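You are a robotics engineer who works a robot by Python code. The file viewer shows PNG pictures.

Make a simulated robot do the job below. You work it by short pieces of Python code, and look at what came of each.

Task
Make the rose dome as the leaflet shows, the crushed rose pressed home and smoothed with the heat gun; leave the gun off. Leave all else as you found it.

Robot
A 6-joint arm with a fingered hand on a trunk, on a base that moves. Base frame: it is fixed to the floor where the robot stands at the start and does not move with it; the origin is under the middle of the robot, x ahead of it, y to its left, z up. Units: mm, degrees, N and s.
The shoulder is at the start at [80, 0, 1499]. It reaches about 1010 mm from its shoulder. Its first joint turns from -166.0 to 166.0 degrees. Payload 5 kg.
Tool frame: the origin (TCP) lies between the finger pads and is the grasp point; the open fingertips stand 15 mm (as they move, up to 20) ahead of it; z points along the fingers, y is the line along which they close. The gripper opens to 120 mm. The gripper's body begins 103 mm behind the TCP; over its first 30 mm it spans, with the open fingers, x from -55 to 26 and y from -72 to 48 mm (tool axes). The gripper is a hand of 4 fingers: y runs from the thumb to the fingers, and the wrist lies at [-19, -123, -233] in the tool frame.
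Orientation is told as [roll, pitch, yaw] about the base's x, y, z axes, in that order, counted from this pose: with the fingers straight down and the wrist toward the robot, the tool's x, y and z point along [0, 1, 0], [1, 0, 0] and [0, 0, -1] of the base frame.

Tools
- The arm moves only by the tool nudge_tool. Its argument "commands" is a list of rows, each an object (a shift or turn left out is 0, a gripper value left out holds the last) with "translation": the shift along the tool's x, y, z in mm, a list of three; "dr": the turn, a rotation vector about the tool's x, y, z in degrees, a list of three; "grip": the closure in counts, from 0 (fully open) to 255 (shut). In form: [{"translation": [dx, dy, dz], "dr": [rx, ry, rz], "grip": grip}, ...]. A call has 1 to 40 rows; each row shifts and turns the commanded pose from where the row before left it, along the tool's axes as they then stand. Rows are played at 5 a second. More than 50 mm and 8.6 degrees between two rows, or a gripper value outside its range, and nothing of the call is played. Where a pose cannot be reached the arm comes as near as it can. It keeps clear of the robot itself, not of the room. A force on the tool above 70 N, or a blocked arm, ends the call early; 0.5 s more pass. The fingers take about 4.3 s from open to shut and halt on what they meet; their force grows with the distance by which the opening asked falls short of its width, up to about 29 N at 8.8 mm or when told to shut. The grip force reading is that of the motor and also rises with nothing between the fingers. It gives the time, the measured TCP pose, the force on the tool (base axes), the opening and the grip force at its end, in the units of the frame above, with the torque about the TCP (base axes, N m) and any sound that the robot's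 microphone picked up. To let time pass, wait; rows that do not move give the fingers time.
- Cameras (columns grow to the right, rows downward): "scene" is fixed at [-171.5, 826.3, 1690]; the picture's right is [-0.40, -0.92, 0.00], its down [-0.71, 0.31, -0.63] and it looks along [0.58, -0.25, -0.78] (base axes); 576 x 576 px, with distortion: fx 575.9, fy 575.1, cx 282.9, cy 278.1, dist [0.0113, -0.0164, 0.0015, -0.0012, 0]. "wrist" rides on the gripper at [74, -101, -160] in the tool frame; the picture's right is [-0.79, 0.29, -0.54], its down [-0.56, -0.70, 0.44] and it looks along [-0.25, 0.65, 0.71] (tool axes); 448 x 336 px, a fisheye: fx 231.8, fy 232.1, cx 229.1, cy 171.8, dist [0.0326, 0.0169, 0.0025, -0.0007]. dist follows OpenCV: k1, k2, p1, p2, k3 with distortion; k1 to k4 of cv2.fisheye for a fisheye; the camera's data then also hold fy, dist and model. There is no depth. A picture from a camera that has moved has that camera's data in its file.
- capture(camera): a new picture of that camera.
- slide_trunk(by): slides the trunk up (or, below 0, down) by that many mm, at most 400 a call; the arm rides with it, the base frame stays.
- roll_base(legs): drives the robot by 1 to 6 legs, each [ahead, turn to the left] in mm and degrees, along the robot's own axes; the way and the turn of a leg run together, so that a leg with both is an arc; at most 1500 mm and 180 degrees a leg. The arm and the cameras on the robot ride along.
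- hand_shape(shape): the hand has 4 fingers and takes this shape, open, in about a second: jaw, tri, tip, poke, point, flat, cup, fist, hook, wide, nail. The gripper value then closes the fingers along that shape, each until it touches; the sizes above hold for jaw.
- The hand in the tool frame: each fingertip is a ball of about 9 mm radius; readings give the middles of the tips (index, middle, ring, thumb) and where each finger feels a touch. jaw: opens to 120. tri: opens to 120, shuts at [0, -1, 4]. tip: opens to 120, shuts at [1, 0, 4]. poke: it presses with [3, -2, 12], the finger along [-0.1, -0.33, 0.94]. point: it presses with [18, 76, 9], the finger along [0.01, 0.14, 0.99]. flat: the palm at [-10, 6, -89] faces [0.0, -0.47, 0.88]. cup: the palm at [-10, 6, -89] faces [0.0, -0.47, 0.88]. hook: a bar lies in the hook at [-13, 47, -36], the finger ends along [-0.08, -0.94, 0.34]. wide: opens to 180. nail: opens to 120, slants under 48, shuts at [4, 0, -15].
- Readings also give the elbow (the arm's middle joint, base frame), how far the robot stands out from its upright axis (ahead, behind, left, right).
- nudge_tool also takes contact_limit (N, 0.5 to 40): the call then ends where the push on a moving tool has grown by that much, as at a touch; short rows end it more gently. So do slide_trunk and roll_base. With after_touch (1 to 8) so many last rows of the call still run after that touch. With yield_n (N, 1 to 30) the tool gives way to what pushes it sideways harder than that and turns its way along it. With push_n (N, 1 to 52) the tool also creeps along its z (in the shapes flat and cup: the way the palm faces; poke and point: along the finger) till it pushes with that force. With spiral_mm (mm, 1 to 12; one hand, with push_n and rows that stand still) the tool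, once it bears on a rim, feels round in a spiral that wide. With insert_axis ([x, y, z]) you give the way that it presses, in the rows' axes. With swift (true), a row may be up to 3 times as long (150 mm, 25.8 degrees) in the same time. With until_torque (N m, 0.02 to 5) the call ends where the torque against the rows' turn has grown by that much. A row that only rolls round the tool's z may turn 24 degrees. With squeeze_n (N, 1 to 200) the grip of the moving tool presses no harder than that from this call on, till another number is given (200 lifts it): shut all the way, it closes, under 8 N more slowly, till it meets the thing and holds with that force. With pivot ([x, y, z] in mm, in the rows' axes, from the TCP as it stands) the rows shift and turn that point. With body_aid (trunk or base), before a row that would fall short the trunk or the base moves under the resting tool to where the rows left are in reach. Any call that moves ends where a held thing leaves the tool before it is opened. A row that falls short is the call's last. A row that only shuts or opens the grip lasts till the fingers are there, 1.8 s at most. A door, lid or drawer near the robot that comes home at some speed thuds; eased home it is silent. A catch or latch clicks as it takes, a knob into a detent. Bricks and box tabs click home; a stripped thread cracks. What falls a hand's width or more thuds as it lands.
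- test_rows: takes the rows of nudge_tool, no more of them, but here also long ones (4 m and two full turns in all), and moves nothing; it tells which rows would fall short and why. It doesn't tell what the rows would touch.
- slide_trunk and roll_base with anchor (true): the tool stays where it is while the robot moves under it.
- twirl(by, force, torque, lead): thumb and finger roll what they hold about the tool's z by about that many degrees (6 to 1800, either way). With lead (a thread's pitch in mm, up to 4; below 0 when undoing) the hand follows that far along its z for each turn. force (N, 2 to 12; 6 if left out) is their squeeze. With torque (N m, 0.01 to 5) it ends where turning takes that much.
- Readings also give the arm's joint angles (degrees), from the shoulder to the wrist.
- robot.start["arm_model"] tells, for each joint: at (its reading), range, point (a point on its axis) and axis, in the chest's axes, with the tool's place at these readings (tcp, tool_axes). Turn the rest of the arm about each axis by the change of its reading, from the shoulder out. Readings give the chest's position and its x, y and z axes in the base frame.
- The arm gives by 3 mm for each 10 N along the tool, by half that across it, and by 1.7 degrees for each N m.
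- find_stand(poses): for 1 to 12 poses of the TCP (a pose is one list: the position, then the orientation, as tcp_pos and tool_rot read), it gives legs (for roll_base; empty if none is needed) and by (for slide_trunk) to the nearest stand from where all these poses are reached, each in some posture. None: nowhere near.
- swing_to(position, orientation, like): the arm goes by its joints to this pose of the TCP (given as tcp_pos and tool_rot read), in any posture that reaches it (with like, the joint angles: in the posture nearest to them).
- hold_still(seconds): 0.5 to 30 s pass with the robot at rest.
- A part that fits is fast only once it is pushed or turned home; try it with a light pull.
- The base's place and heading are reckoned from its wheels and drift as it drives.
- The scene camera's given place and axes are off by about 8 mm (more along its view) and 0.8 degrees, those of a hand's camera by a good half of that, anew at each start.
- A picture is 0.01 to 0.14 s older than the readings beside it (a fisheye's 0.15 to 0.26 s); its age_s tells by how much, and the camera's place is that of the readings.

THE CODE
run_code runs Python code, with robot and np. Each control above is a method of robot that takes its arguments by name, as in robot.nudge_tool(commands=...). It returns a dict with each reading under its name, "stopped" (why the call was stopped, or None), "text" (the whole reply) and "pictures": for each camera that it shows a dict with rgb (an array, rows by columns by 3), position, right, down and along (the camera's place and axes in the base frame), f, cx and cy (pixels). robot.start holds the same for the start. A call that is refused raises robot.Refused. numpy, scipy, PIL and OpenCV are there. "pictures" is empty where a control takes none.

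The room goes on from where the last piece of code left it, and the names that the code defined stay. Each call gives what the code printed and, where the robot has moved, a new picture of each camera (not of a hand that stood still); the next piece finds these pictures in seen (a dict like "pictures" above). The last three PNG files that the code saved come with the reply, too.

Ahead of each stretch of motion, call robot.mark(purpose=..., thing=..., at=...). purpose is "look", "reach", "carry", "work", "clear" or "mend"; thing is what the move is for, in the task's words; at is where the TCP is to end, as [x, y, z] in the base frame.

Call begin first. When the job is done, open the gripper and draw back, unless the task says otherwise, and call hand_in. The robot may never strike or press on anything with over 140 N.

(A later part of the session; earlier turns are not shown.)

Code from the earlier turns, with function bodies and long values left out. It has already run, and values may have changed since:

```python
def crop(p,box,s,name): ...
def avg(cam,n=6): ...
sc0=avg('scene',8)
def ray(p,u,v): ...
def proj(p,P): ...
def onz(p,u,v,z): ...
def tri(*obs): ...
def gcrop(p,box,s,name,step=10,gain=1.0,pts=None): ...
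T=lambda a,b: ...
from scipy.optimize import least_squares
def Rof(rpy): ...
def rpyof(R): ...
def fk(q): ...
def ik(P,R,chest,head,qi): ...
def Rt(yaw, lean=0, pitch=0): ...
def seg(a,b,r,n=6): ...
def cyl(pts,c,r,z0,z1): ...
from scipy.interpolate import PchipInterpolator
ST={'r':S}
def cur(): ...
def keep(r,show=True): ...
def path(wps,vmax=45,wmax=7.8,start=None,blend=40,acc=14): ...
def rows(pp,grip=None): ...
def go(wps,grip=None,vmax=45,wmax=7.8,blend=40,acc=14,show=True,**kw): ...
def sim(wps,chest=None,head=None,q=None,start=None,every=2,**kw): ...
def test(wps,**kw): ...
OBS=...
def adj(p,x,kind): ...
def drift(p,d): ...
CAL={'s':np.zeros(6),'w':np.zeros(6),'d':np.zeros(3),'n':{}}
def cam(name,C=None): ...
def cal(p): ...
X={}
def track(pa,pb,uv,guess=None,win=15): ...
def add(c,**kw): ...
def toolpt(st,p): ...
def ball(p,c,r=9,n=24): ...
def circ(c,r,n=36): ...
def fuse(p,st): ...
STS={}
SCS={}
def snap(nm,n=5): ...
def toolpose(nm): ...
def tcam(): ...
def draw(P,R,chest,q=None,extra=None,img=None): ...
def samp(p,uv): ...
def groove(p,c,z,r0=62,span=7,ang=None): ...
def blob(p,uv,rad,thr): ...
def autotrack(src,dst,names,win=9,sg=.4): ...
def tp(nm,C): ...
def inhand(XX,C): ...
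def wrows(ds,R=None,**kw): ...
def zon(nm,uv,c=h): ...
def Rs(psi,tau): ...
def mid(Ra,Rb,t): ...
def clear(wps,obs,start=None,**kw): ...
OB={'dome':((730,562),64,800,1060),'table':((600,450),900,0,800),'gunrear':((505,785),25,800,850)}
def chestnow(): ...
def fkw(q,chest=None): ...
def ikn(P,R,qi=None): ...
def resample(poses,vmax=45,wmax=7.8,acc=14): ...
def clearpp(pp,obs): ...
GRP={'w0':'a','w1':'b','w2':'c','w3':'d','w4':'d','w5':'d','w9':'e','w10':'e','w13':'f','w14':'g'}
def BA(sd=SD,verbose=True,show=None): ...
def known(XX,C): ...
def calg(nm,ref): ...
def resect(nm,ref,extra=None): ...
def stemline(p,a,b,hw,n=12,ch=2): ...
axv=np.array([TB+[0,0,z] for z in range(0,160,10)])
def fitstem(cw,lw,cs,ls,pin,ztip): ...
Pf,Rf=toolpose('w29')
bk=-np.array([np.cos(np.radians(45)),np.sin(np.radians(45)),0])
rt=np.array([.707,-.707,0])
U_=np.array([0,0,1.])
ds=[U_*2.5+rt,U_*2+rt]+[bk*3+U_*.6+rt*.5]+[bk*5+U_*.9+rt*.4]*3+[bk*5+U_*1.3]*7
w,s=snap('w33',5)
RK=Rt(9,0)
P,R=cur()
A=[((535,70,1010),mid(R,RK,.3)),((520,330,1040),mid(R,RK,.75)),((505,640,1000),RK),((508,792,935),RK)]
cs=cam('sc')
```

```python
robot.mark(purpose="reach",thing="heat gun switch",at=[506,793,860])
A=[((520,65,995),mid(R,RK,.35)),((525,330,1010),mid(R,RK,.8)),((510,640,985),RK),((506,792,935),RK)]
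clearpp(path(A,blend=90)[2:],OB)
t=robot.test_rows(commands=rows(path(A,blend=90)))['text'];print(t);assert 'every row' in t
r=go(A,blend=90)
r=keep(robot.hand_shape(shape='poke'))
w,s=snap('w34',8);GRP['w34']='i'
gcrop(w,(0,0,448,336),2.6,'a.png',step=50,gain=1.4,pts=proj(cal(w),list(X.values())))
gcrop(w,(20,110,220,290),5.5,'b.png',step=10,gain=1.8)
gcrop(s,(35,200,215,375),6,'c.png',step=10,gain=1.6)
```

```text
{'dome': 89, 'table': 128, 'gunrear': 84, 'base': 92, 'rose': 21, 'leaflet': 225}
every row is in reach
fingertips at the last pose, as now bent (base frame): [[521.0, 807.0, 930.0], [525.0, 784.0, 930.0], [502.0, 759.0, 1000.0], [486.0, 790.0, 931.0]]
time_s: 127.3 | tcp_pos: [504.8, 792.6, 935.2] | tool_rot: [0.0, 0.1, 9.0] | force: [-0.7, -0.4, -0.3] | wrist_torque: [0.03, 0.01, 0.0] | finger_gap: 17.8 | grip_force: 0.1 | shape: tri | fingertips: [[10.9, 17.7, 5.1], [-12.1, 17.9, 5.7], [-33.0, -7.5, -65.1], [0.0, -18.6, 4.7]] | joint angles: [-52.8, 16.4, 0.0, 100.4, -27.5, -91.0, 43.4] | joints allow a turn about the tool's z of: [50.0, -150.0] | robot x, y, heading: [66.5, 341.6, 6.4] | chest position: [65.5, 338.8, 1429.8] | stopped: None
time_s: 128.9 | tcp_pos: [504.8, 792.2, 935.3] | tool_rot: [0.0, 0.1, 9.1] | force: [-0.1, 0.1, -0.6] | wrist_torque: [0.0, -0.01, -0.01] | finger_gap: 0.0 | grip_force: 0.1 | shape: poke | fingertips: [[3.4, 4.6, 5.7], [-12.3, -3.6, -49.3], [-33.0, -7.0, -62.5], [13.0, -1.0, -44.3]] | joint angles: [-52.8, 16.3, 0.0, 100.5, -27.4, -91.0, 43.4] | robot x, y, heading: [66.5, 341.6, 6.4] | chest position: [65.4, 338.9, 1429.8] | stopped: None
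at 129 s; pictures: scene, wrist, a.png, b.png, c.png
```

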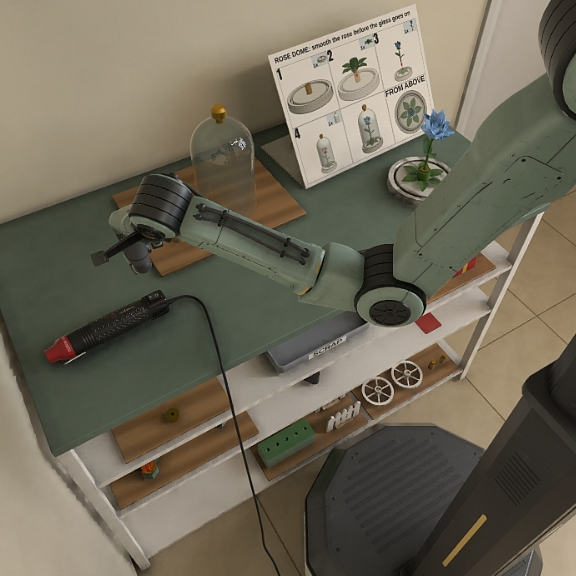

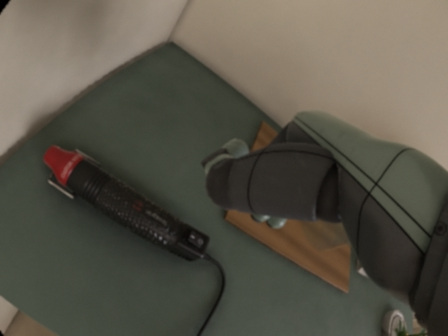

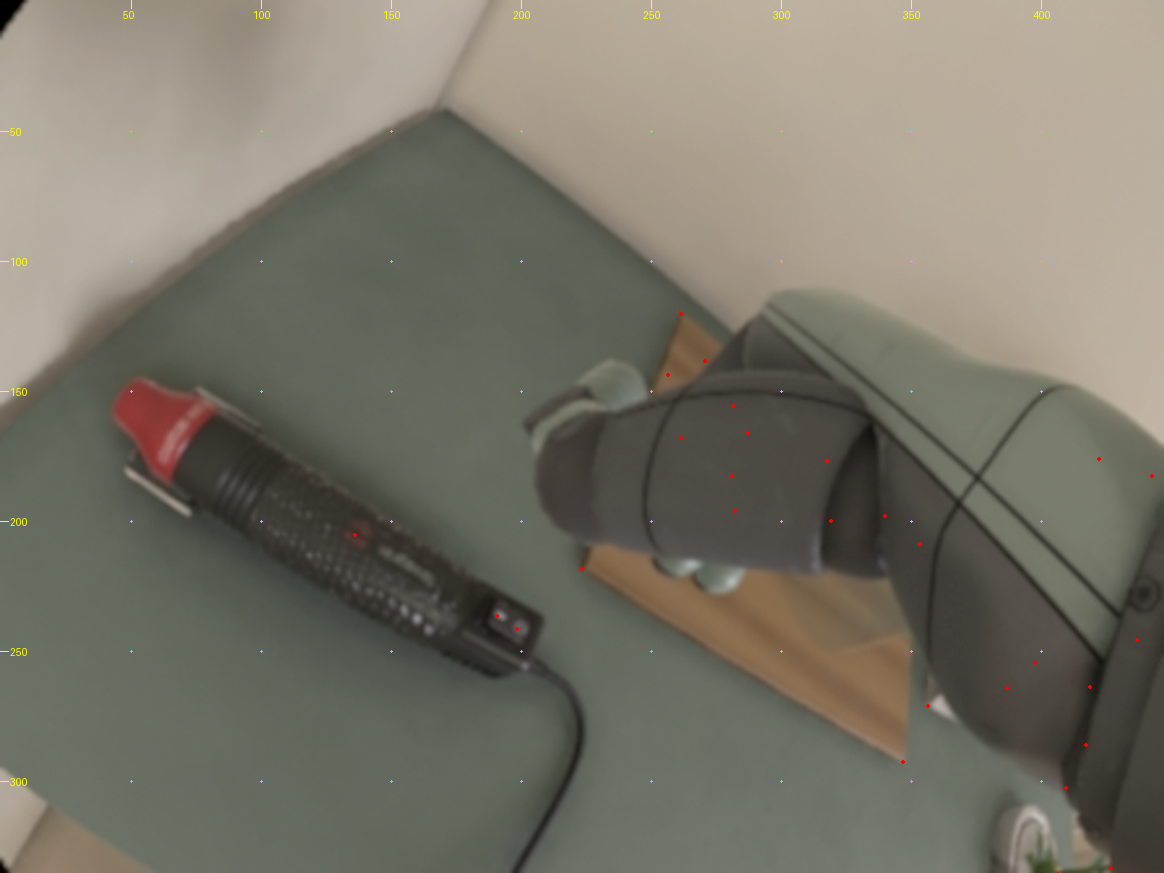

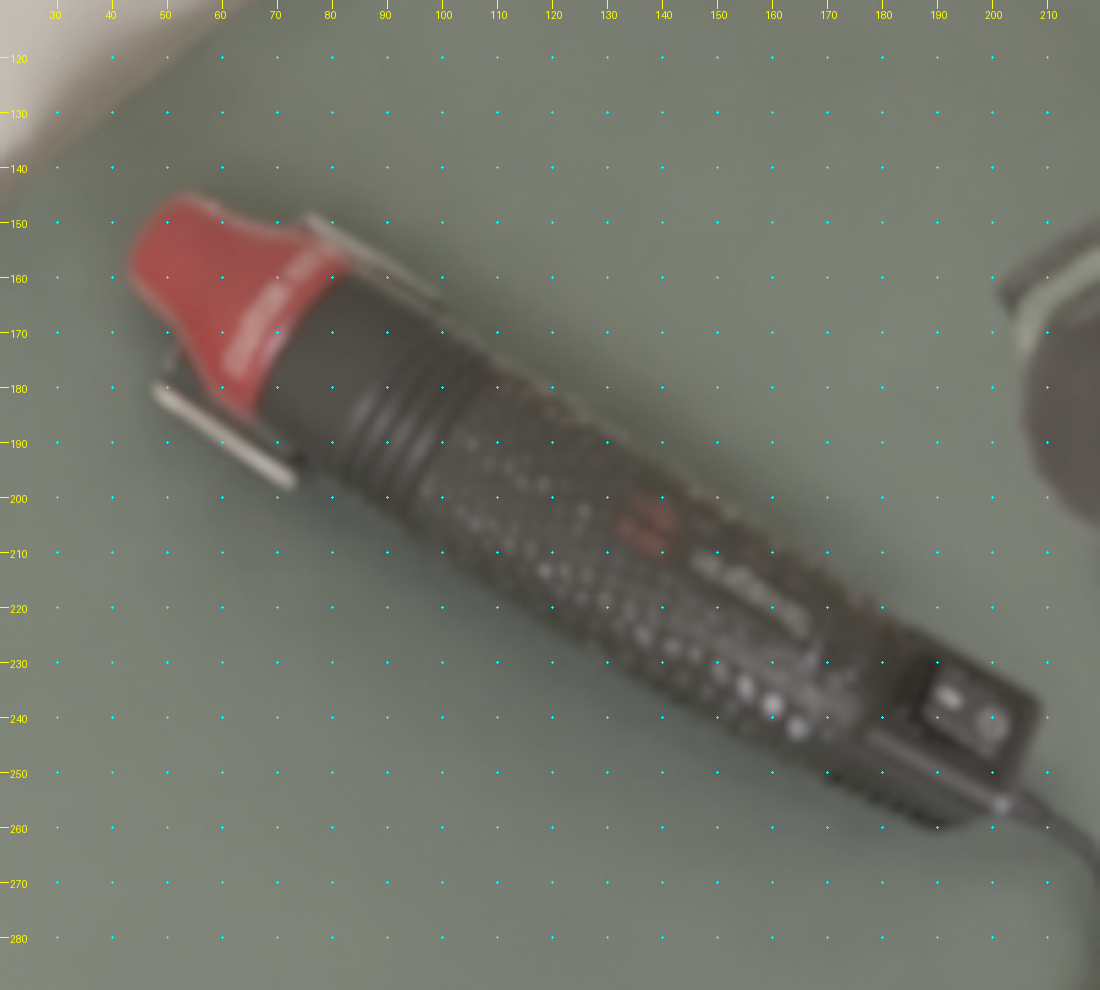

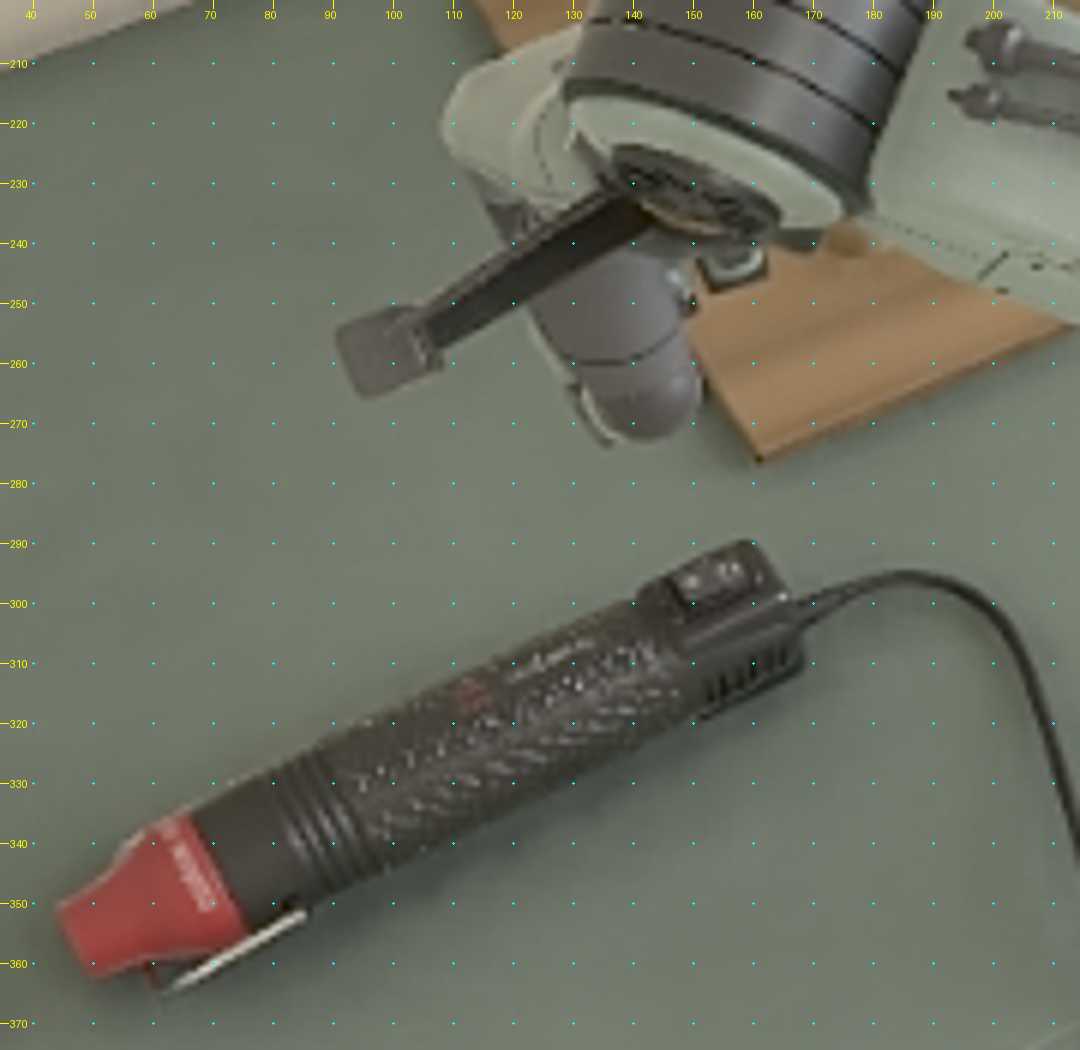

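```python
for n in list(OBS):
    for c in ('w16','w22','w27','w28','w29'): OBS[n].pop(c,None)
add('w34',swI=(192.2,236.1,.3),swO=(199.9,240.6,.3),logo=(137.8,205.2),bBL=(263,120.7,.8),bFL=(224.3,217.7,.8),bFR=(347.3,292,.8),wire=(73,197.3,.7),gcor=(201.6,255.8,.7))
add('sc',wire=(85.2,351.6,.7),gcor=(164.8,298.9,.7));add('w1',wire=(5.5,133,1),gcor=(90.3,180,.7))
BA(show=['swI','swO','logo','wire','gcor','bFL','tube','tubeb','knob','hold'])
print(toolpose('w34')[0],CAL['n']['w34'].round(2))
sil={'w34':[(110,175.7),(130,187.5),(160,207.2),(172,216),(96,207),(120,223),(150,241.5),(165,249.5)],'sc':[(90,322.7),(110,313),(135,302),(98,343.5),(120,333.5),(140,324.3)],'w1':[(35,121.5),(50,133.3),(70,148.8),(20,139.5),(40,154.5),(60,168.5)]}
def fg(x):
    a=np.array([x[0],830,x[1]]);b=np.array([x[2],910,x[3]]);u=(b-a)/np.linalg.norm(b-a);out=[]
    for c,L in sil.items():
        for uv in L:
            o,d=ray(cam(c),*uv);n=np.cross(u,d);out.append(abs((o-a)@n/np.linalg.norm(n))-x[4])
    v=X['logo']-a;v=v-(v@u)*u
    return np.r_[out,v[0]*.7,(v[2]-x[4])*.7,(x[1]-x[3])*.3]
g=least_squares(fg,[497,822,487,822,21]);print(g.x.round(1),g.fun.round(1))
print('nozzle',tri((cam('sc'),47,356.3),(cam('w34'),47.5,152.5)),onz(cam('w34'),47.5,152.5,g.x[3]))
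```

```text
sc {'rt10': [0.4, -0.8]}
w3 {'bBL': [-0.1, 0.8], 'hold': [0.0, 1.0]}
w5 {'lBL': [0.3, 1.1]}
w9 {'lTL': [-0.9, 0.4]}
w15 {'bBL': [1.1, 0.4]}
s [  0.69   1.33 -17.     0.49   0.08   0.21] w [-1.33  0.23 -3.86 -0.3  -0.33 -0.12] d [-13.27  -2.52   0.44]
swI [507.  794.2 846.9] [1.7 1.1 2.5]
swO [509.8 782.5 844.3] [1.7 1.1 2.4]
logo [494.3 866.9 842.1] [1.8 1.2 2.8]
wire [453.7 931.9 819.2] [2.  1.6 3.5]
gcor [499.1 768.3 836.3] [2.2 1.3 3.5]
bFL [585.5 757.3 804.3] [1.4 1.1 1.5]
tube [617.8 124.  847.8] [1.5 1.1 1.4]
tubeb [617.8 124.1 822.2] [1.5 1.1 1.7]
knob [ 733.1  561.2 1046.9] [1.6 1.1 1.3]
hold [676.3 695.2 840.5] [1.4 1.  1.3]
[504.3610889  793.30078513 935.81358309] [-0.68  0.04 -0.57 -0.03 -0.16 -0.02]
[499.9 819.7 485.3 821.6  20.6] [-0.1  1.7  1.4 -0.1  0.2  0.6  1.1  0.6 -0.1  0.7 -0.2 -0.3  0.6  1.2 -1.3 -1.2 -1.3 -0.2 -1.1 -2.4  0.9  0.6 -0.6]
nozzle (array([467.5, 995.5, 824.2]), [0.4, 0.4]) [468.52967604 997.3343076  821.64845903]
at 129 s; pictures: none, as the robot has not moved
```

```python
BL=np.array([617.5,124,966.])
NOZ=np.array([128,0,2.])
def Rg_(al,be,ro):
    # gun azimuth, pitch down, roll about the barrel (ro>0: hand more upright)
    return Rt(al-90,be,ro)
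def aim(al,be,ro,d):
    R=Rg_(al,be,ro);return BL-R[:,0]*d-R@NOZ,R
for al in (-20,-40,-60,-80):
  for be in (10,30,50):
    for ro in (0,25,50):
        P,R=aim(al,be,ro,110);q,e,pts=ikn(P,R,[0,10,0,110,-30,-90,100])
        if e<1: print(al,be,ro,P.round(),q.round(),pts[5].round())
```

```text
at 129 s; pictures: none, as the robot has not moved
```

```python
ch,hd=chestnow()
def ikall(P,R,cz=None):
    c=ch.copy();c[2]=cz or c[2];out=[]
    for s5,s6,s7 in [(-30,-90,100),(-100,-80,150),(60,-80,-100),(90,70,0),(140,80,-60),(-130,80,30),(0,-80,0),(20,60,60)]:
        q,e,pts=ik(P,R,c,hd,[0,10,0,110,s5,s6,s7])
        if e<1 and not any(np.abs(q-o).max()<2 for o in out): out.append(q)
    return out
for al in (-20,-40,-65):
  for be in (10,35):
    for ro in (25,60,90):
        P,R=aim(al,be,ro,110);print(al,be,ro,P.round(),(P+R@[-19,-123,-233]).round(),[q[[0,1,3,4,5,6]].round().tolist() for q in ikall(P,R,1555)])
```

```text
-20 10 25 [ 397.  203. 1009.] [ 427.  206. 1272.] []
-20 10 60 [ 397.  202. 1008.] [ 368.   64. 1231.] []
-20 10 90 [ 397.  202. 1007.] [ 319.  -18. 1132.] []
-20 35 25 [ 435.  190. 1104.] [ 567.  155. 1330.] []
-20 35 60 [ 434.  189. 1103.] [ 492.   19. 1297.] []
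-20 35 90 [ 434.  189. 1103.] [ 406.  -49. 1214.] []
-40 10 25 [ 438.  274. 1009.] [ 467.  266. 1272.] []
-40 10 60 [ 437.  273. 1008.] [ 362.  153. 1231.] []
-40 10 90 [ 437.  273. 1007.] [ 289.   93. 1132.] [[67.0, -12.0, 106.0, 51.0, -114.0, 88.0], [67.0, -12.0, 106.0, -129.0, 114.0, -92.0]]
-40 35 25 [ 468.  248. 1104.] [ 580.  171. 1330.] []
-40 35 60 [ 467.  248. 1103.] [ 463.   68. 1297.] []
-40 35 90 [ 467.  248. 1103.] [ 359.   34. 1214.] []
-65 10 25 [ 518.  336. 1009.] [ 541.  317. 1272.] []
-65 10 60 [ 517.  336. 1008.] [ 398.  258. 1231.] [[26.0, -14.0, 124.0, 23.0, -99.0, 144.0], [26.0, -14.0, 124.0, -157.0, 99.0, -36.0]]
-65 10 90 [ 517.  336. 1007.] [ 307.  235. 1132.] [[41.0, -26.0, 116.0, 51.0, -72.0, 116.0], [41.0, -26.0, 116.0, -129.0, 72.0, -64.0]]
-65 35 25 [ 535.  299. 1104.] [ 604.  182. 1330.] []
-65 35 60 [ 534.  299. 1103.] [ 454.  138. 1297.] []
-65 35 90 [ 533.  300. 1103.] [ 345.  152. 1214.] [[51.0, -13.0, 121.0, 62.0, -101.0, 145.0], [51.0, -13.0, 121.0, -118.0, 101.0, -35.0]]
at 129 s; pictures: none, as the robot has not moved
```

```python
for cz in (1430,1555):
  print('trunk',cz)
  for al in (-70,-85,-100):
    for be in (15,30,45):
      for ro in (55,70,85,100):
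        o=[]
        for d in (140,70):
            P,R=aim(al,be,ro,d);q,e,pts=ik(P,R,np.array([*ch[:2],cz]),hd,[30,-10,0,120,40,-90,140]);o.append((q[[0,1,3,4,5,6]].round(),e))
        if max(o[0][1],o[1][1])<1: print(al,be,ro,o[0][0],o[1][0])
```

```text
trunk 1430
-70 15 70 [  24.  -10.  144.   32. -110.  165.] [  35.   -5.  136.   36. -112.  156.]
-70 15 85 [ 29. -22. 143.  39. -88. 155.] [ 40. -15. 135.  45. -93. 146.]
-70 15 100 [ 31. -31. 137.  51. -66. 140.] [ 44. -23. 129.  57. -76. 133.]
-70 30 85 [  40.   -9.  144.   56. -106.  171.] [  47.   -5.  133.   58. -107.  162.]
-70 30 100 [ 41. -21. 142.  59. -86. 160.] [ 49. -15. 132.  64. -90. 152.]
trunk 1555
-70 15 55 [  19.  -10.  127.   23. -108.  159.] [  29.   -5.  119.   24. -109.  149.]
-70 15 70 [ 24. -19. 128.  30. -89. 152.] [ 35. -13. 120.  33. -93. 142.]
-70 15 85 [ 29. -27. 124.  42. -70. 139.] [ 40. -19. 116.  46. -78. 130.]
-70 15 100 [ 31. -30. 116.  61. -54. 120.] [ 44. -23. 108.  63. -66. 114.]
-70 30 70 [  36.   -9.  128.   47. -109.  160.] [  43.   -4.  117.   47. -109.  151.]
-70 30 85 [ 40. -18. 128.  53. -92. 151.] [ 47. -12. 117.  54. -94. 143.]
-70 30 100 [ 41. -26. 124.  63. -74. 139.] [ 49. -18. 113.  66. -80. 132.]
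-70 45 85 [  48.   -7.  125.   66. -106.  167.] [  52.   -3.  112.   65. -106.  157.]
-70 45 100 [ 49. -17. 126.  70. -89. 158.] [ 54. -11. 113.  71. -91. 150.]
-85 30 100 [ 17. -25. 123.  42. -43. 167.] [ 32. -21. 115.  56. -51. 149.]
-85 45 100 [ 32. -20. 128.  56. -61. 172.] [ 41. -17. 117.  64. -66. 159.]
at 129 s; pictures: none, as the robot has not moved
```

```python
CZ=np.array([*ch[:2],1545.])
GP=np.array([492.6,870,822.]);RGUN=Rg_(100,0,0)
def gunpath(GP,d=140): return [(GP+[0,0,90],RGUN),((455,760,965),Rg_(45,2,5)),((450,600,1000),Rg_(-25,6,22)),((490,440,1055),Rg_(-60,17,55)),aim(-70,28,73,d)]
q=ik(GP,RGUN,CZ,hd,ST['r']['joint angles'])[0]
q,e=sim(gunpath(GP),chest=CZ,q=q,start=(GP,RGUN),blend=90,wmax=7)
pp=path(gunpath(GP),start=(GP,RGUN),blend=90,wmax=7);print(len(pp))
for P,R in pp[::3]:print((P+R@NOZ).round(),(P+R@[-125,0,2]).round())
clearpp(pp,OB)
```

```text
0 [493. 870. 822.] q [-58.  28.  42. -38. -53.  73.] err 0.0 elbow [ 242.  552. 1205.] wrist [ 375.  829. 1055.]
2 [493. 870. 864.] q [-58.  25.  56. -34. -62.  66.] err 0.0 elbow [ 233.  533. 1191.] wrist [ 375.  829. 1097.]
4 [488. 858. 918.] q [-59.  23.  69. -33. -74.  65.] err 0.0 elbow [ 226.  521. 1184.] wrist [ 370.  830. 1152.]
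6 [479. 830. 931.] q [-59.  22.  72. -34. -85.  76.] err 0.0 elbow [ 222.  520. 1182.] wrist [ 363.  831. 1168.]
8 [469. 802. 945.] q [-59.  22.  75. -34. -96.  85.] err 0.0 elbow [ 222.  519. 1182.] wrist [ 363.  831. 1184.]
10 [460. 774. 958.] q [ -59.   22.   77.  -33. -106.   95.] err 0.0 elbow [ 225.  518. 1182.] wrist [ 370.  828. 1200.]
12 [455. 745. 968.] q [ -56.   21.   81.  -30. -114.  104.] err 0.0 elbow [ 229.  509. 1179.] wrist [ 385.  811. 1214.]
13 [454. 730. 972.] q [ -54.   20.   84.  -27. -115.  109.] err 9.1 elbow [ 229.  498. 1175.] wrist [ 395.  795. 1214.]
14 [454. 715. 975.] q [ -52.   18.   86.  -25. -115.  114.] err 22.1 elbow [ 229.  485. 1169.] wrist [ 406.  775. 1211.]
15 [453. 699. 978.] q [ -50.   16.   88.  -22. -115.  119.] err 33.8 elbow [ 227.  471. 1164.] wrist [ 414.  753. 1209.]
16 [453. 684. 982.] q [ -48.   14.   91.  -19. -115.  125.] err 44.0 elbow [ 223.  456. 1159.] wrist [ 421.  730. 1208.]
17 [452. 669. 985.] q [ -45.   11.   94.  -16. -115.  130.] err 52.7 elbow [ 218.  441. 1154.] wrist [ 427.  706. 1207.]
18 [452. 653. 988.] q [ -43.    9.   97.  -13. -115.  135.] err 59.8 elbow [ 212.  425. 1149.] wrist [ 431.  681. 1208.]
19 [451. 638. 992.] q [ -40.    7.  100.   -9. -115.  141.] err 65.4 elbow [ 204.  411. 1145.] wrist [ 434.  656. 1209.]
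20 [451. 623. 995.] q [ -38.    5.  103.   -6. -115.  146.] err 69.6 elbow [ 196.  397. 1142.] wrist [ 436.  630. 1211.]
21 [452. 606. 999.] q [ -35.    2.  107.   -3. -115.  151.] err 72.9 elbow [ 187.  384. 1140.] wrist [ 438.  604. 1214.]
22 [ 454.  588. 1005.] q [ -31.   -0.  111.    0. -115.  155.] err 68.6 elbow [ 174.  370. 1138.] wrist [ 437.  573. 1222.]
23 [ 458.  568. 1011.] q [ -27.   -3.  116.    3. -115.  157.] err 57.0 elbow [ 160.  358. 1137.] wrist [ 433.  539. 1235.]
24 [ 463.  547. 1018.] q [ -22.   -5.  120.    6. -115.  159.] err 45.5 elbow [ 148.  349. 1136.] wrist [ 431.  505. 1248.]
25 [ 468.  527. 1025.] q [ -17.   -7.  124.    9. -115.  160.] err 34.1 elbow [ 137.  344. 1136.] wrist [ 430.  472. 1259.]
26 [ 474.  506. 1032.] q [ -12.   -8.  127.   13. -115.  161.] err 23.0 elbow [ 128.  342. 1137.] wrist [ 428.  439. 1270.]
27 [ 479.  485. 1040.] q [  -5.   -9.  130.   17. -115.  162.] err 12.4 elbow [ 120.  342. 1137.] wrist [ 426.  406. 1278.]
28 [ 485.  463. 1047.] q [   1.  -10.  132.   21. -115.  162.] err 2.8 elbow [ 115.  345. 1137.] wrist [ 422.  372. 1285.]
30 [ 501.  417. 1064.] q [  16.  -12.  133.   30. -111.  161.] err 0.0 elbow [  99.  355. 1139.] wrist [ 405.  305. 1283.]
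32 [ 524.  369. 1083.] q [  30.  -12.  132.   41. -106.  158.] err 0.0 elbow [ 100.  367. 1139.] wrist [ 390.  242. 1272.]
34 [ 535.  345. 1092.] q [  35.  -12.  130.   46. -105.  158.] err 0.0 elbow [ 105.  370. 1139.] wrist [ 383.  216. 1265.]
35
[470. 996. 820.] [514. 747. 820.]
[469. 993. 897.] [513. 744. 897.]
[501. 956. 929.] [457. 707. 930.]
[530. 898. 947.] [401. 681. 952.]
[555. 825. 962.] [357. 667. 969.]
[574. 740. 974.] [334. 660. 978.]
[579. 650. 981.] [327. 658. 991.]
[570. 559. 986.] [ 336.  653. 1009.]
[ 565.  472. 1000.] [ 365.  623. 1032.]
[ 559.  389. 1012.] [ 402.  581. 1064.]
[ 558.  311. 1021.] [ 448.  523. 1104.]
[ 573.  248. 1031.] [ 493.  458. 1145.]
{'dome': 144, 'table': 20, 'gunrear': 22, 'base': 252, 'rose': 193, 'leaflet': 299}
at 129 s; pictures: none, as the robot has not moved
```

```python
def carrypath(G,Rgr,endpose,cz):
    qa=ik(G+[0,0,80],Rgr,cz,hd,[-58,23,0,65,-32,-70,62])[0];qe=ik(*endpose,cz,hd,[35,-12,0,130,46,-105,158])[0]
    sp=PchipInterpolator([0,.35,.68,1],np.array([qa,[-50,5,0,96,-22,-88,105],[-17,-11,0,120,8,-98,147],qe]))
    return [(G+[0,0,z],Rgr) for z in range(0,76,5)]+[fkw(sp(t),cz) for t in np.linspace(0,1,160)]
pp,ts=resample(carrypath(GP,RGUN,aim(-70,28,73,140),CZ),vmax=40,wmax=7,acc=10)
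print(len(pp))
for P,R in pp[::2]:print(P.round(),(P+R@NOZ).round(),(P+R@[-125,0,2]).round(),rpyof(R).round())
clearpp(pp,OB)
```

```text
34
[493. 870. 822.] [470. 996. 820.] [514. 747. 820.] [ 0.  0. 10.]
[493. 870. 852.] [470. 996. 850.] [514. 747. 850.] [ 0.  0. 10.]
[490. 863. 904.] [475. 990. 905.] [506. 739. 899.] [1. 0. 7.]
[484. 832. 910.] [497. 958. 923.] [472. 708. 893.] [ 7.  3. -5.]
[481. 799. 916.] [521. 918. 939.] [442. 683. 888.] [ 12.   6. -17.]
[478. 766. 921.] [544. 871. 953.] [414. 665. 886.] [ 16.  12. -29.]
[476. 733. 928.] [564. 818. 965.] [390. 651. 888.] [ 19.  17. -40.]
[475. 698. 932.] [581. 758. 971.] [372. 640. 891.] [ 20.  24. -52.]
[475. 661. 935.] [593. 694. 971.] [360. 631. 896.] [ 20.  30. -65.]
[475. 625. 938.] [599. 629. 967.] [354. 623. 906.] [ 17.  36. -78.]
[474. 591. 944.] [599. 567. 964.] [354. 617. 922.] [ 13.  42. -93.]
[477. 560. 956.] [594. 510. 963.] [363. 612. 946.] [   6.   47. -110.]
[489. 531. 978.] [595. 459. 971.] [388. 605. 982.] [  -4.   52. -129.]
[ 507.  496. 1005.] [596. 407. 983.] [ 422.  586. 1024.] [ -17.   56. -150.]
[ 523.  451. 1034.] [593. 350. 998.] [ 456.  551. 1069.] [ -32.   58. -173.]
[ 533.  395. 1067.] [ 585.  290. 1016.] [ 485.  500. 1115.] [-48.  58. 162.]
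[ 535.  354. 1088.] [ 577.  249. 1029.] [ 497.  459. 1145.] [-59.  58. 146.]
{'dome': 142, 'table': 20, 'gunrear': 22, 'base': 252, 'rose': 192, 'leaflet': 278}
at 129 s; pictures: none, as the robot has not moved
```

```python
robot.mark(purpose="reach",thing="heat gun switch",at=[505,793,872])
r=keep(robot.slide_trunk(by=115,anchor=True))
P,R=cur();ch,hd=chestnow()
tr=robot.test_rows(commands=rows([(P,R)]+resample(carrypath(GP,RGUN,aim(-70,28,73,140),ch),vmax=40,wmax=7,acc=10)[0]+[aim(-70,28,73,60)]))['text'];print(tr)
off=np.array(STS['w34']['tcp_pos'])-toolpose('w34')[0];print(off)
gx=RGUN[:,0]
PON=(X['swI']+X['swO'])/2+gx*7.5+[-.5,0,0];PON[2]=847.5
TIPC=np.array([3.2,1.5,15])
r=go([(PON+[0,0,12]-R@TIPC+off*.5,R)],vmax=20,acc=7)
w,s=snap('w35',6);GRP['w35']='i'
gcrop(w,(150,150,300,290),7,'a.png',step=10,gain=1.8,pts=proj(tcam(),[TIPC+[0,0,z] for z in (0,4,8,12)]))
gcrop(s,(90,230,200,340),9,'b.png',step=10,gain=1.6)
```

```text
time_s: 131.2 | tcp_pos: [504.3, 792.9, 934.7] | tool_rot: [0.0, 0.1, 9.0] | force: [-0.5, 0.4, -0.3] | wrist_torque: [0.03, 0.0, 0.0] | finger_gap: 0.0 | grip_force: 0.1 | shape: poke | fingertips: [[4.0, 0.3, 4.3], [-12.6, -4.3, -55.7], [-32.6, -7.2, -66.3], [8.0, -3.8, -48.3]] | joint angles: [-52.8, 13.3, 0.0, 85.0, -28.5, -74.6, 52.1] | robot x, y, heading: [66.5, 341.6, 6.4] | chest position: [67.3, 337.8, 1545.6] | stopped: None
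every row is in reach
fingertips at the last pose, as now bent (base frame): [[564.0, 278.0, 1053.0], [510.0, 262.0, 1080.0], [497.0, 274.0, 1096.0], [523.0, 249.0, 1069.0]]
[ 0.4389111  -1.10078513 -0.51358309]
time_s: 132.5 | tcp_pos: [506.8, 792.8, 875.4] | tool_rot: [-0.1, 0.2, 9.1] | force: [1.1, 0.3, 0.0] | wrist_torque: [0.01, 0.0, 0.0] | finger_gap: 0.0 | grip_force: 0.1 | shape: poke | fingertips: [[4.0, 0.3, 4.3], [-12.6, -4.3, -55.7], [-32.6, -7.2, -66.3], [8.0, -3.8, -48.3]] | joint angles: [-52.5, 13.8, 0.0, 74.2, -30.2, -65.5, 57.2] | joints allow a turn about the tool's z of: [60.0, -130.0] | robot x, y, heading: [66.5, 341.6, 6.4] | chest position: [67.3, 338.0, 1545.5] | stopped: None
at 133 s; pictures: scene, wrist, a.png, b.png
```

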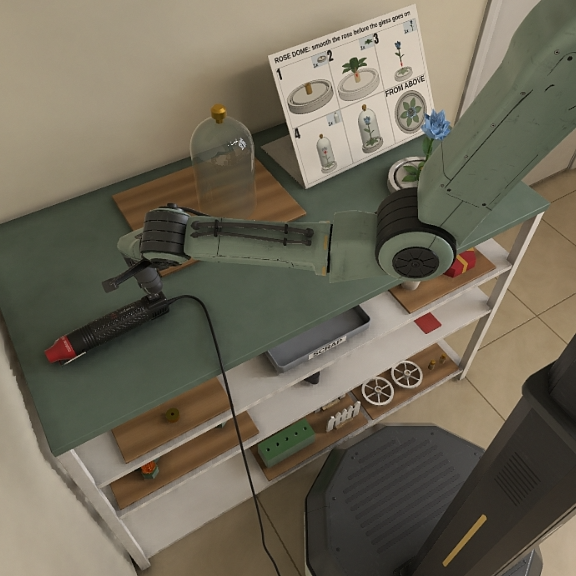

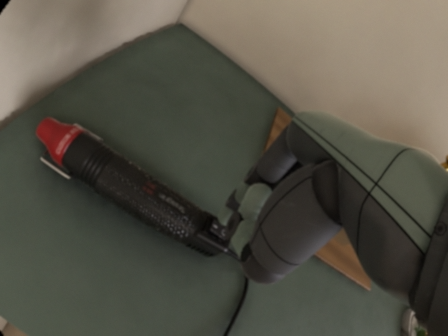

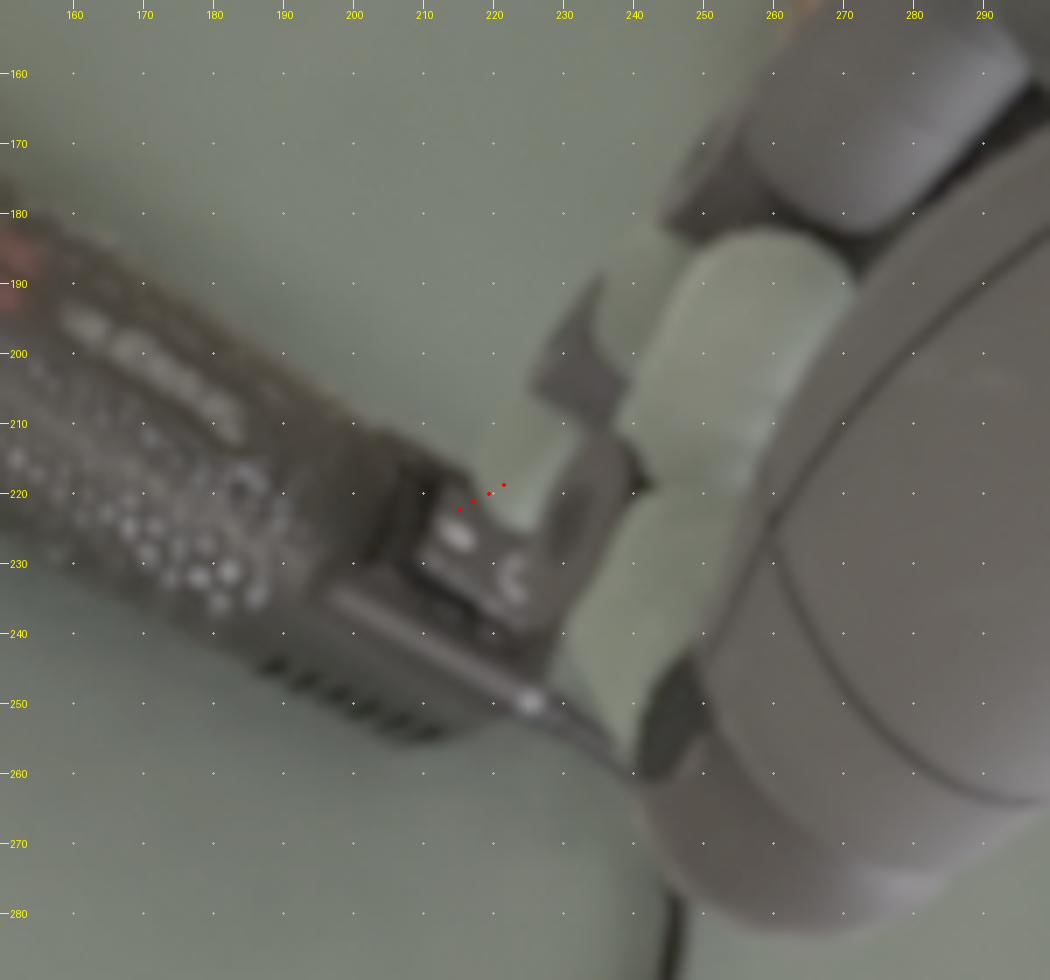

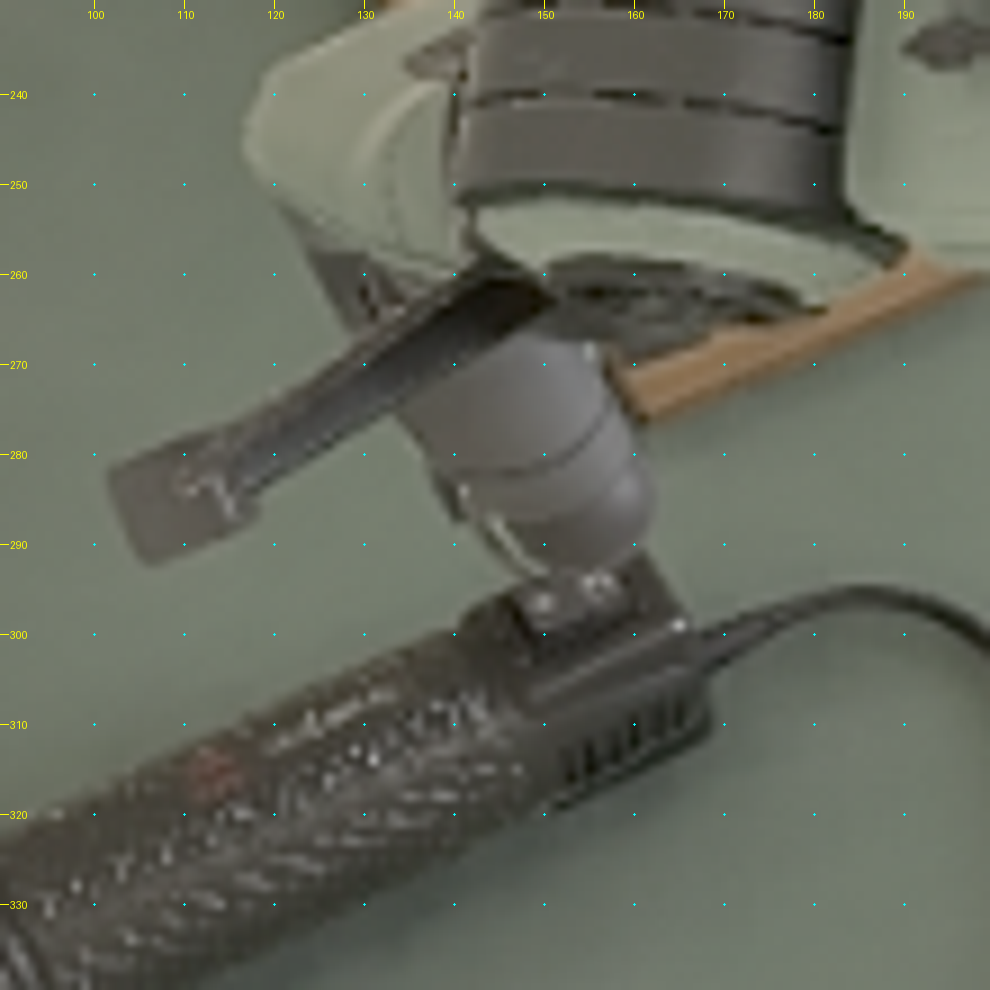

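```python
o,dv=ray(tcam(),214.8,226);It=o+dv*(28.5-o[2])/dv[2];print(It)
TIPC=np.array([3.6,-.7,14])
c=It+[1.5,0,0]-TIPC;print(c);assert np.linalg.norm(c[:2])<5
robot.mark(purpose="work",thing="heat gun switch",at=[506,792,858])
r=keep(robot.nudge_tool(commands=[{'translation':[c[0],c[1],4]},{'translation':[0,0,4]}]+[{'translation':[0,0,1.5]}]*11+[{'translation':[0,0,-8]},{'translation':[0,0,-14]},{'translation':[0,0,-8]}],contact_limit=8,after_touch=3))
w,s=snap('w36',3);GRP['w36']='i'
gcrop(w,(150,150,300,290),7,'a.png',step=10,gain=1.8)
gcrop(s,(30,230,200,375),6,'b.png',step=10,gain=1.6)
```

```text
[ 1.60735814 -1.43854932 28.5       ]
[-0.49264186 -0.73854932 14.5       ]
time_s: 136.2 | tcp_pos: [505.6, 790.7, 890.8] | tool_rot: [0.0, 0.1, 9.1] | force: [-0.2, -0.5, 0.9] | wrist_torque: [0.02, 0.02, 0.01] | finger_gap: 0.0 | grip_force: 0.0 | shape: poke | fingertips: [[4.0, 0.3, 4.3], [-12.6, -4.3, -55.7], [-32.6, -7.2, -66.3], [7.4, -4.3, -48.6]] | joint angles: [-52.5, 13.2, 0.0, 77.6, -29.7, -67.9, 55.7] | joints allow a turn about the tool's z of: [70.0, -140.0] | a touch in row 11; it went on from row 14 | robot x, y, heading: [66.5, 341.6, 6.4] | chest position: [67.5, 337.9, 1545.5] | heard: click | stopped: None
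at 136 s; pictures: scene, wrist, a.png, b.png
```

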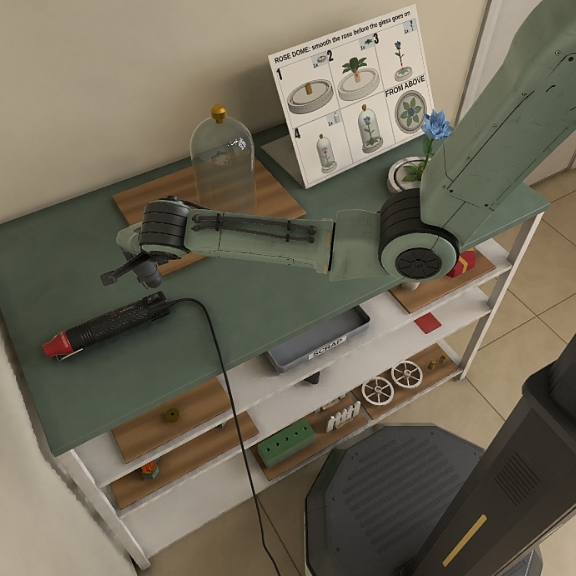

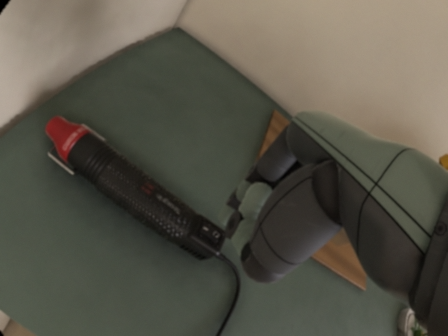

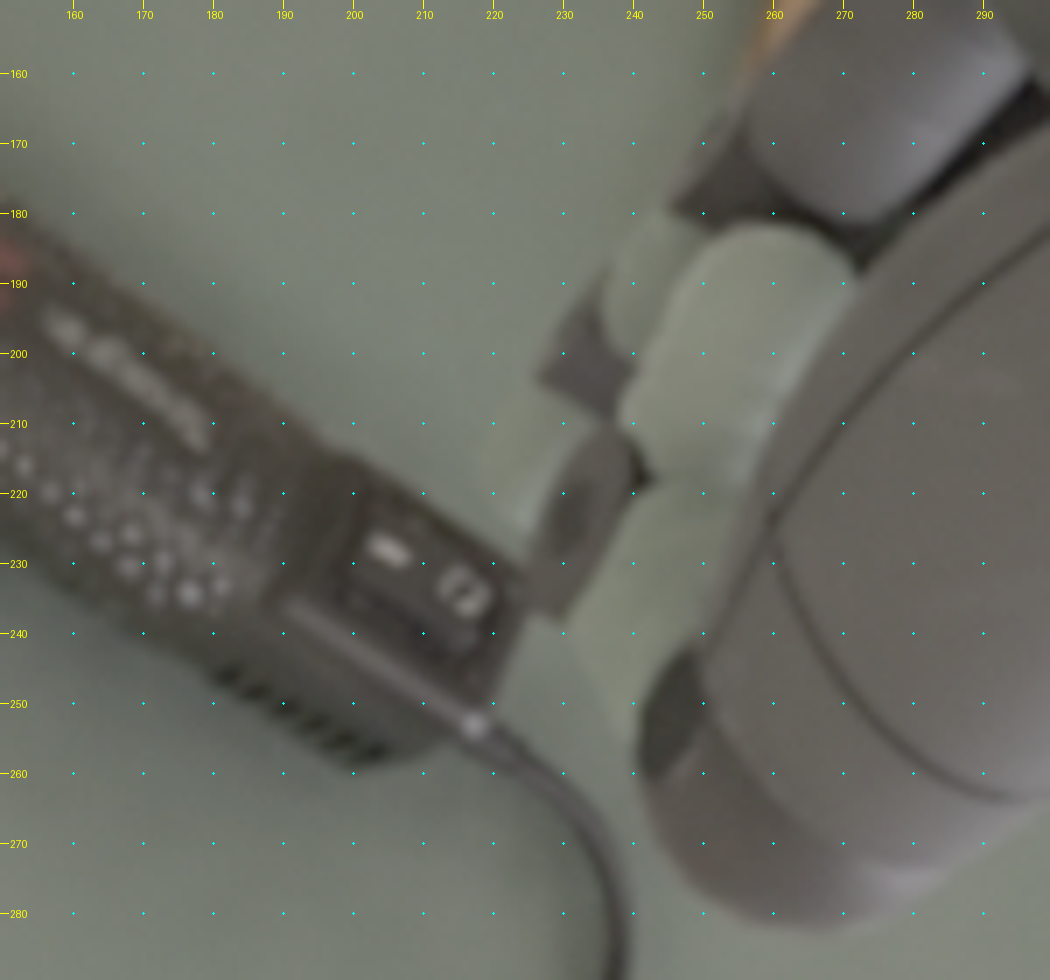

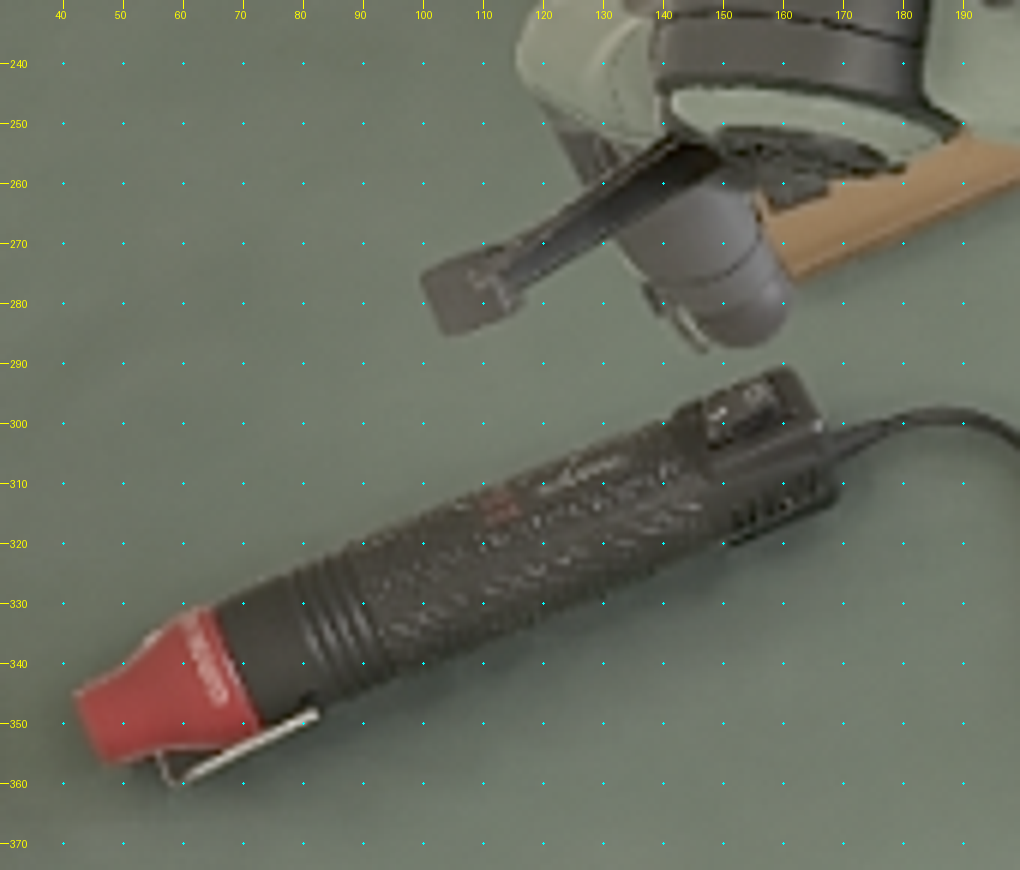

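```python
cs=cam('sc')
def gunpose(s,ref=sc0,guess=(0,0)):
    pts=[];pts0=[]
    for uv,z in [((113.3,315.7),842),((127,309.5),842),((63,347),832),((158,312),818),((74,357),812)]:
        u2=track(ref,s,uv,np.array(uv)+guess,win=13);pts0.append(onz(cs,*uv,z)[:2]);pts.append(onz(cs,*u2,z)[:2])
    A_=np.array(pts0);B_=np.array(pts);a=A_-A_.mean(0);b=B_-B_.mean(0);th=np.arctan2((a[:,0]*b[:,1]-a[:,1]*b[:,0]).sum(),(a*b).sum())
    Rz=np.array([[np.cos(th),-np.sin(th)],[np.sin(th),np.cos(th)]]);print('turn',np.degrees(th).round(1),'res',np.abs(a@Rz.T-b).max().round(1))
    return np.degrees(th),lambda p:np.r_[Rz@(np.array(p[:2])-A_.mean(0))+B_.mean(0),p[2]]
th,mp=gunpose(s);G2=mp(GP);RG2=Rg_(100+th,0,0);print(G2)
robot.mark(purpose="reach",thing="heat gun",at=G2.round().tolist())
r=keep(robot.hand_shape(shape='jaw'))
r=go([(G2+[0,-25,62],RG2),(G2+[0,0,40],RG2)],grip=110,vmax=22,acc=8,squeeze_n=26)
w,s=snap('w37',3);GRP['w37']='i'
gcrop(w,(60,90,340,336),4,'a.png',step=10,gain=1.8,pts=proj(tcam(),[[x,0,40-20.6] for x in range(-100,130,10)]))
gcrop(s,(30,230,200,375),6,'b.png',step=10,gain=1.6)
```

```text
turn -4.2 res 5.5
[495.77959682 870.85282555 822.        ]
time_s: 137.2 | tcp_pos: [505.7, 790.8, 891.0] | tool_rot: [0.0, 0.1, 9.1] | force: [0.6, -0.1, 0.0] | wrist_torque: [0.01, 0.02, 0.0] | finger_gap: 107.2 | grip_force: 0.0 | shape: jaw | fingertips: [[7.6, 63.7, 4.7], [-13.6, 60.1, 3.7], [-35.8, 64.5, 0.6], [0.2, -65.9, 2.8]] | joint angles: [-52.5, 13.3, 0.0, 77.6, -29.6, -67.9, 55.7] | robot x, y, heading: [66.5, 341.6, 6.4] | chest position: [67.3, 337.8, 1545.5] | stopped: None
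time_s: 139.0 | tcp_pos: [496.1, 870.9, 861.1] | tool_rot: [0.0, 0.1, 5.9] | force: [-0.3, -0.4, -0.6] | wrist_torque: [-0.01, -0.02, -0.01] | finger_gap: 67.9 | grip_force: 0.1 | shape: jaw | fingertips: [[8.4, 42.3, 4.6], [-13.7, 43.6, 4.9], [-35.8, 45.1, -0.5], [-0.9, -43.5, 4.4]] | joint angles: [-58.3, 26.6, 0.0, 52.2, -35.3, -62.7, 71.0] | joints allow a turn about the tool's z of: [20.0, -110.0] | robot x, y, heading: [66.5, 341.6, 6.4] | chest position: [67.2, 337.9, 1545.5] | stopped: None
at 139 s; pictures: scene, wrist, a.png, b.png
```

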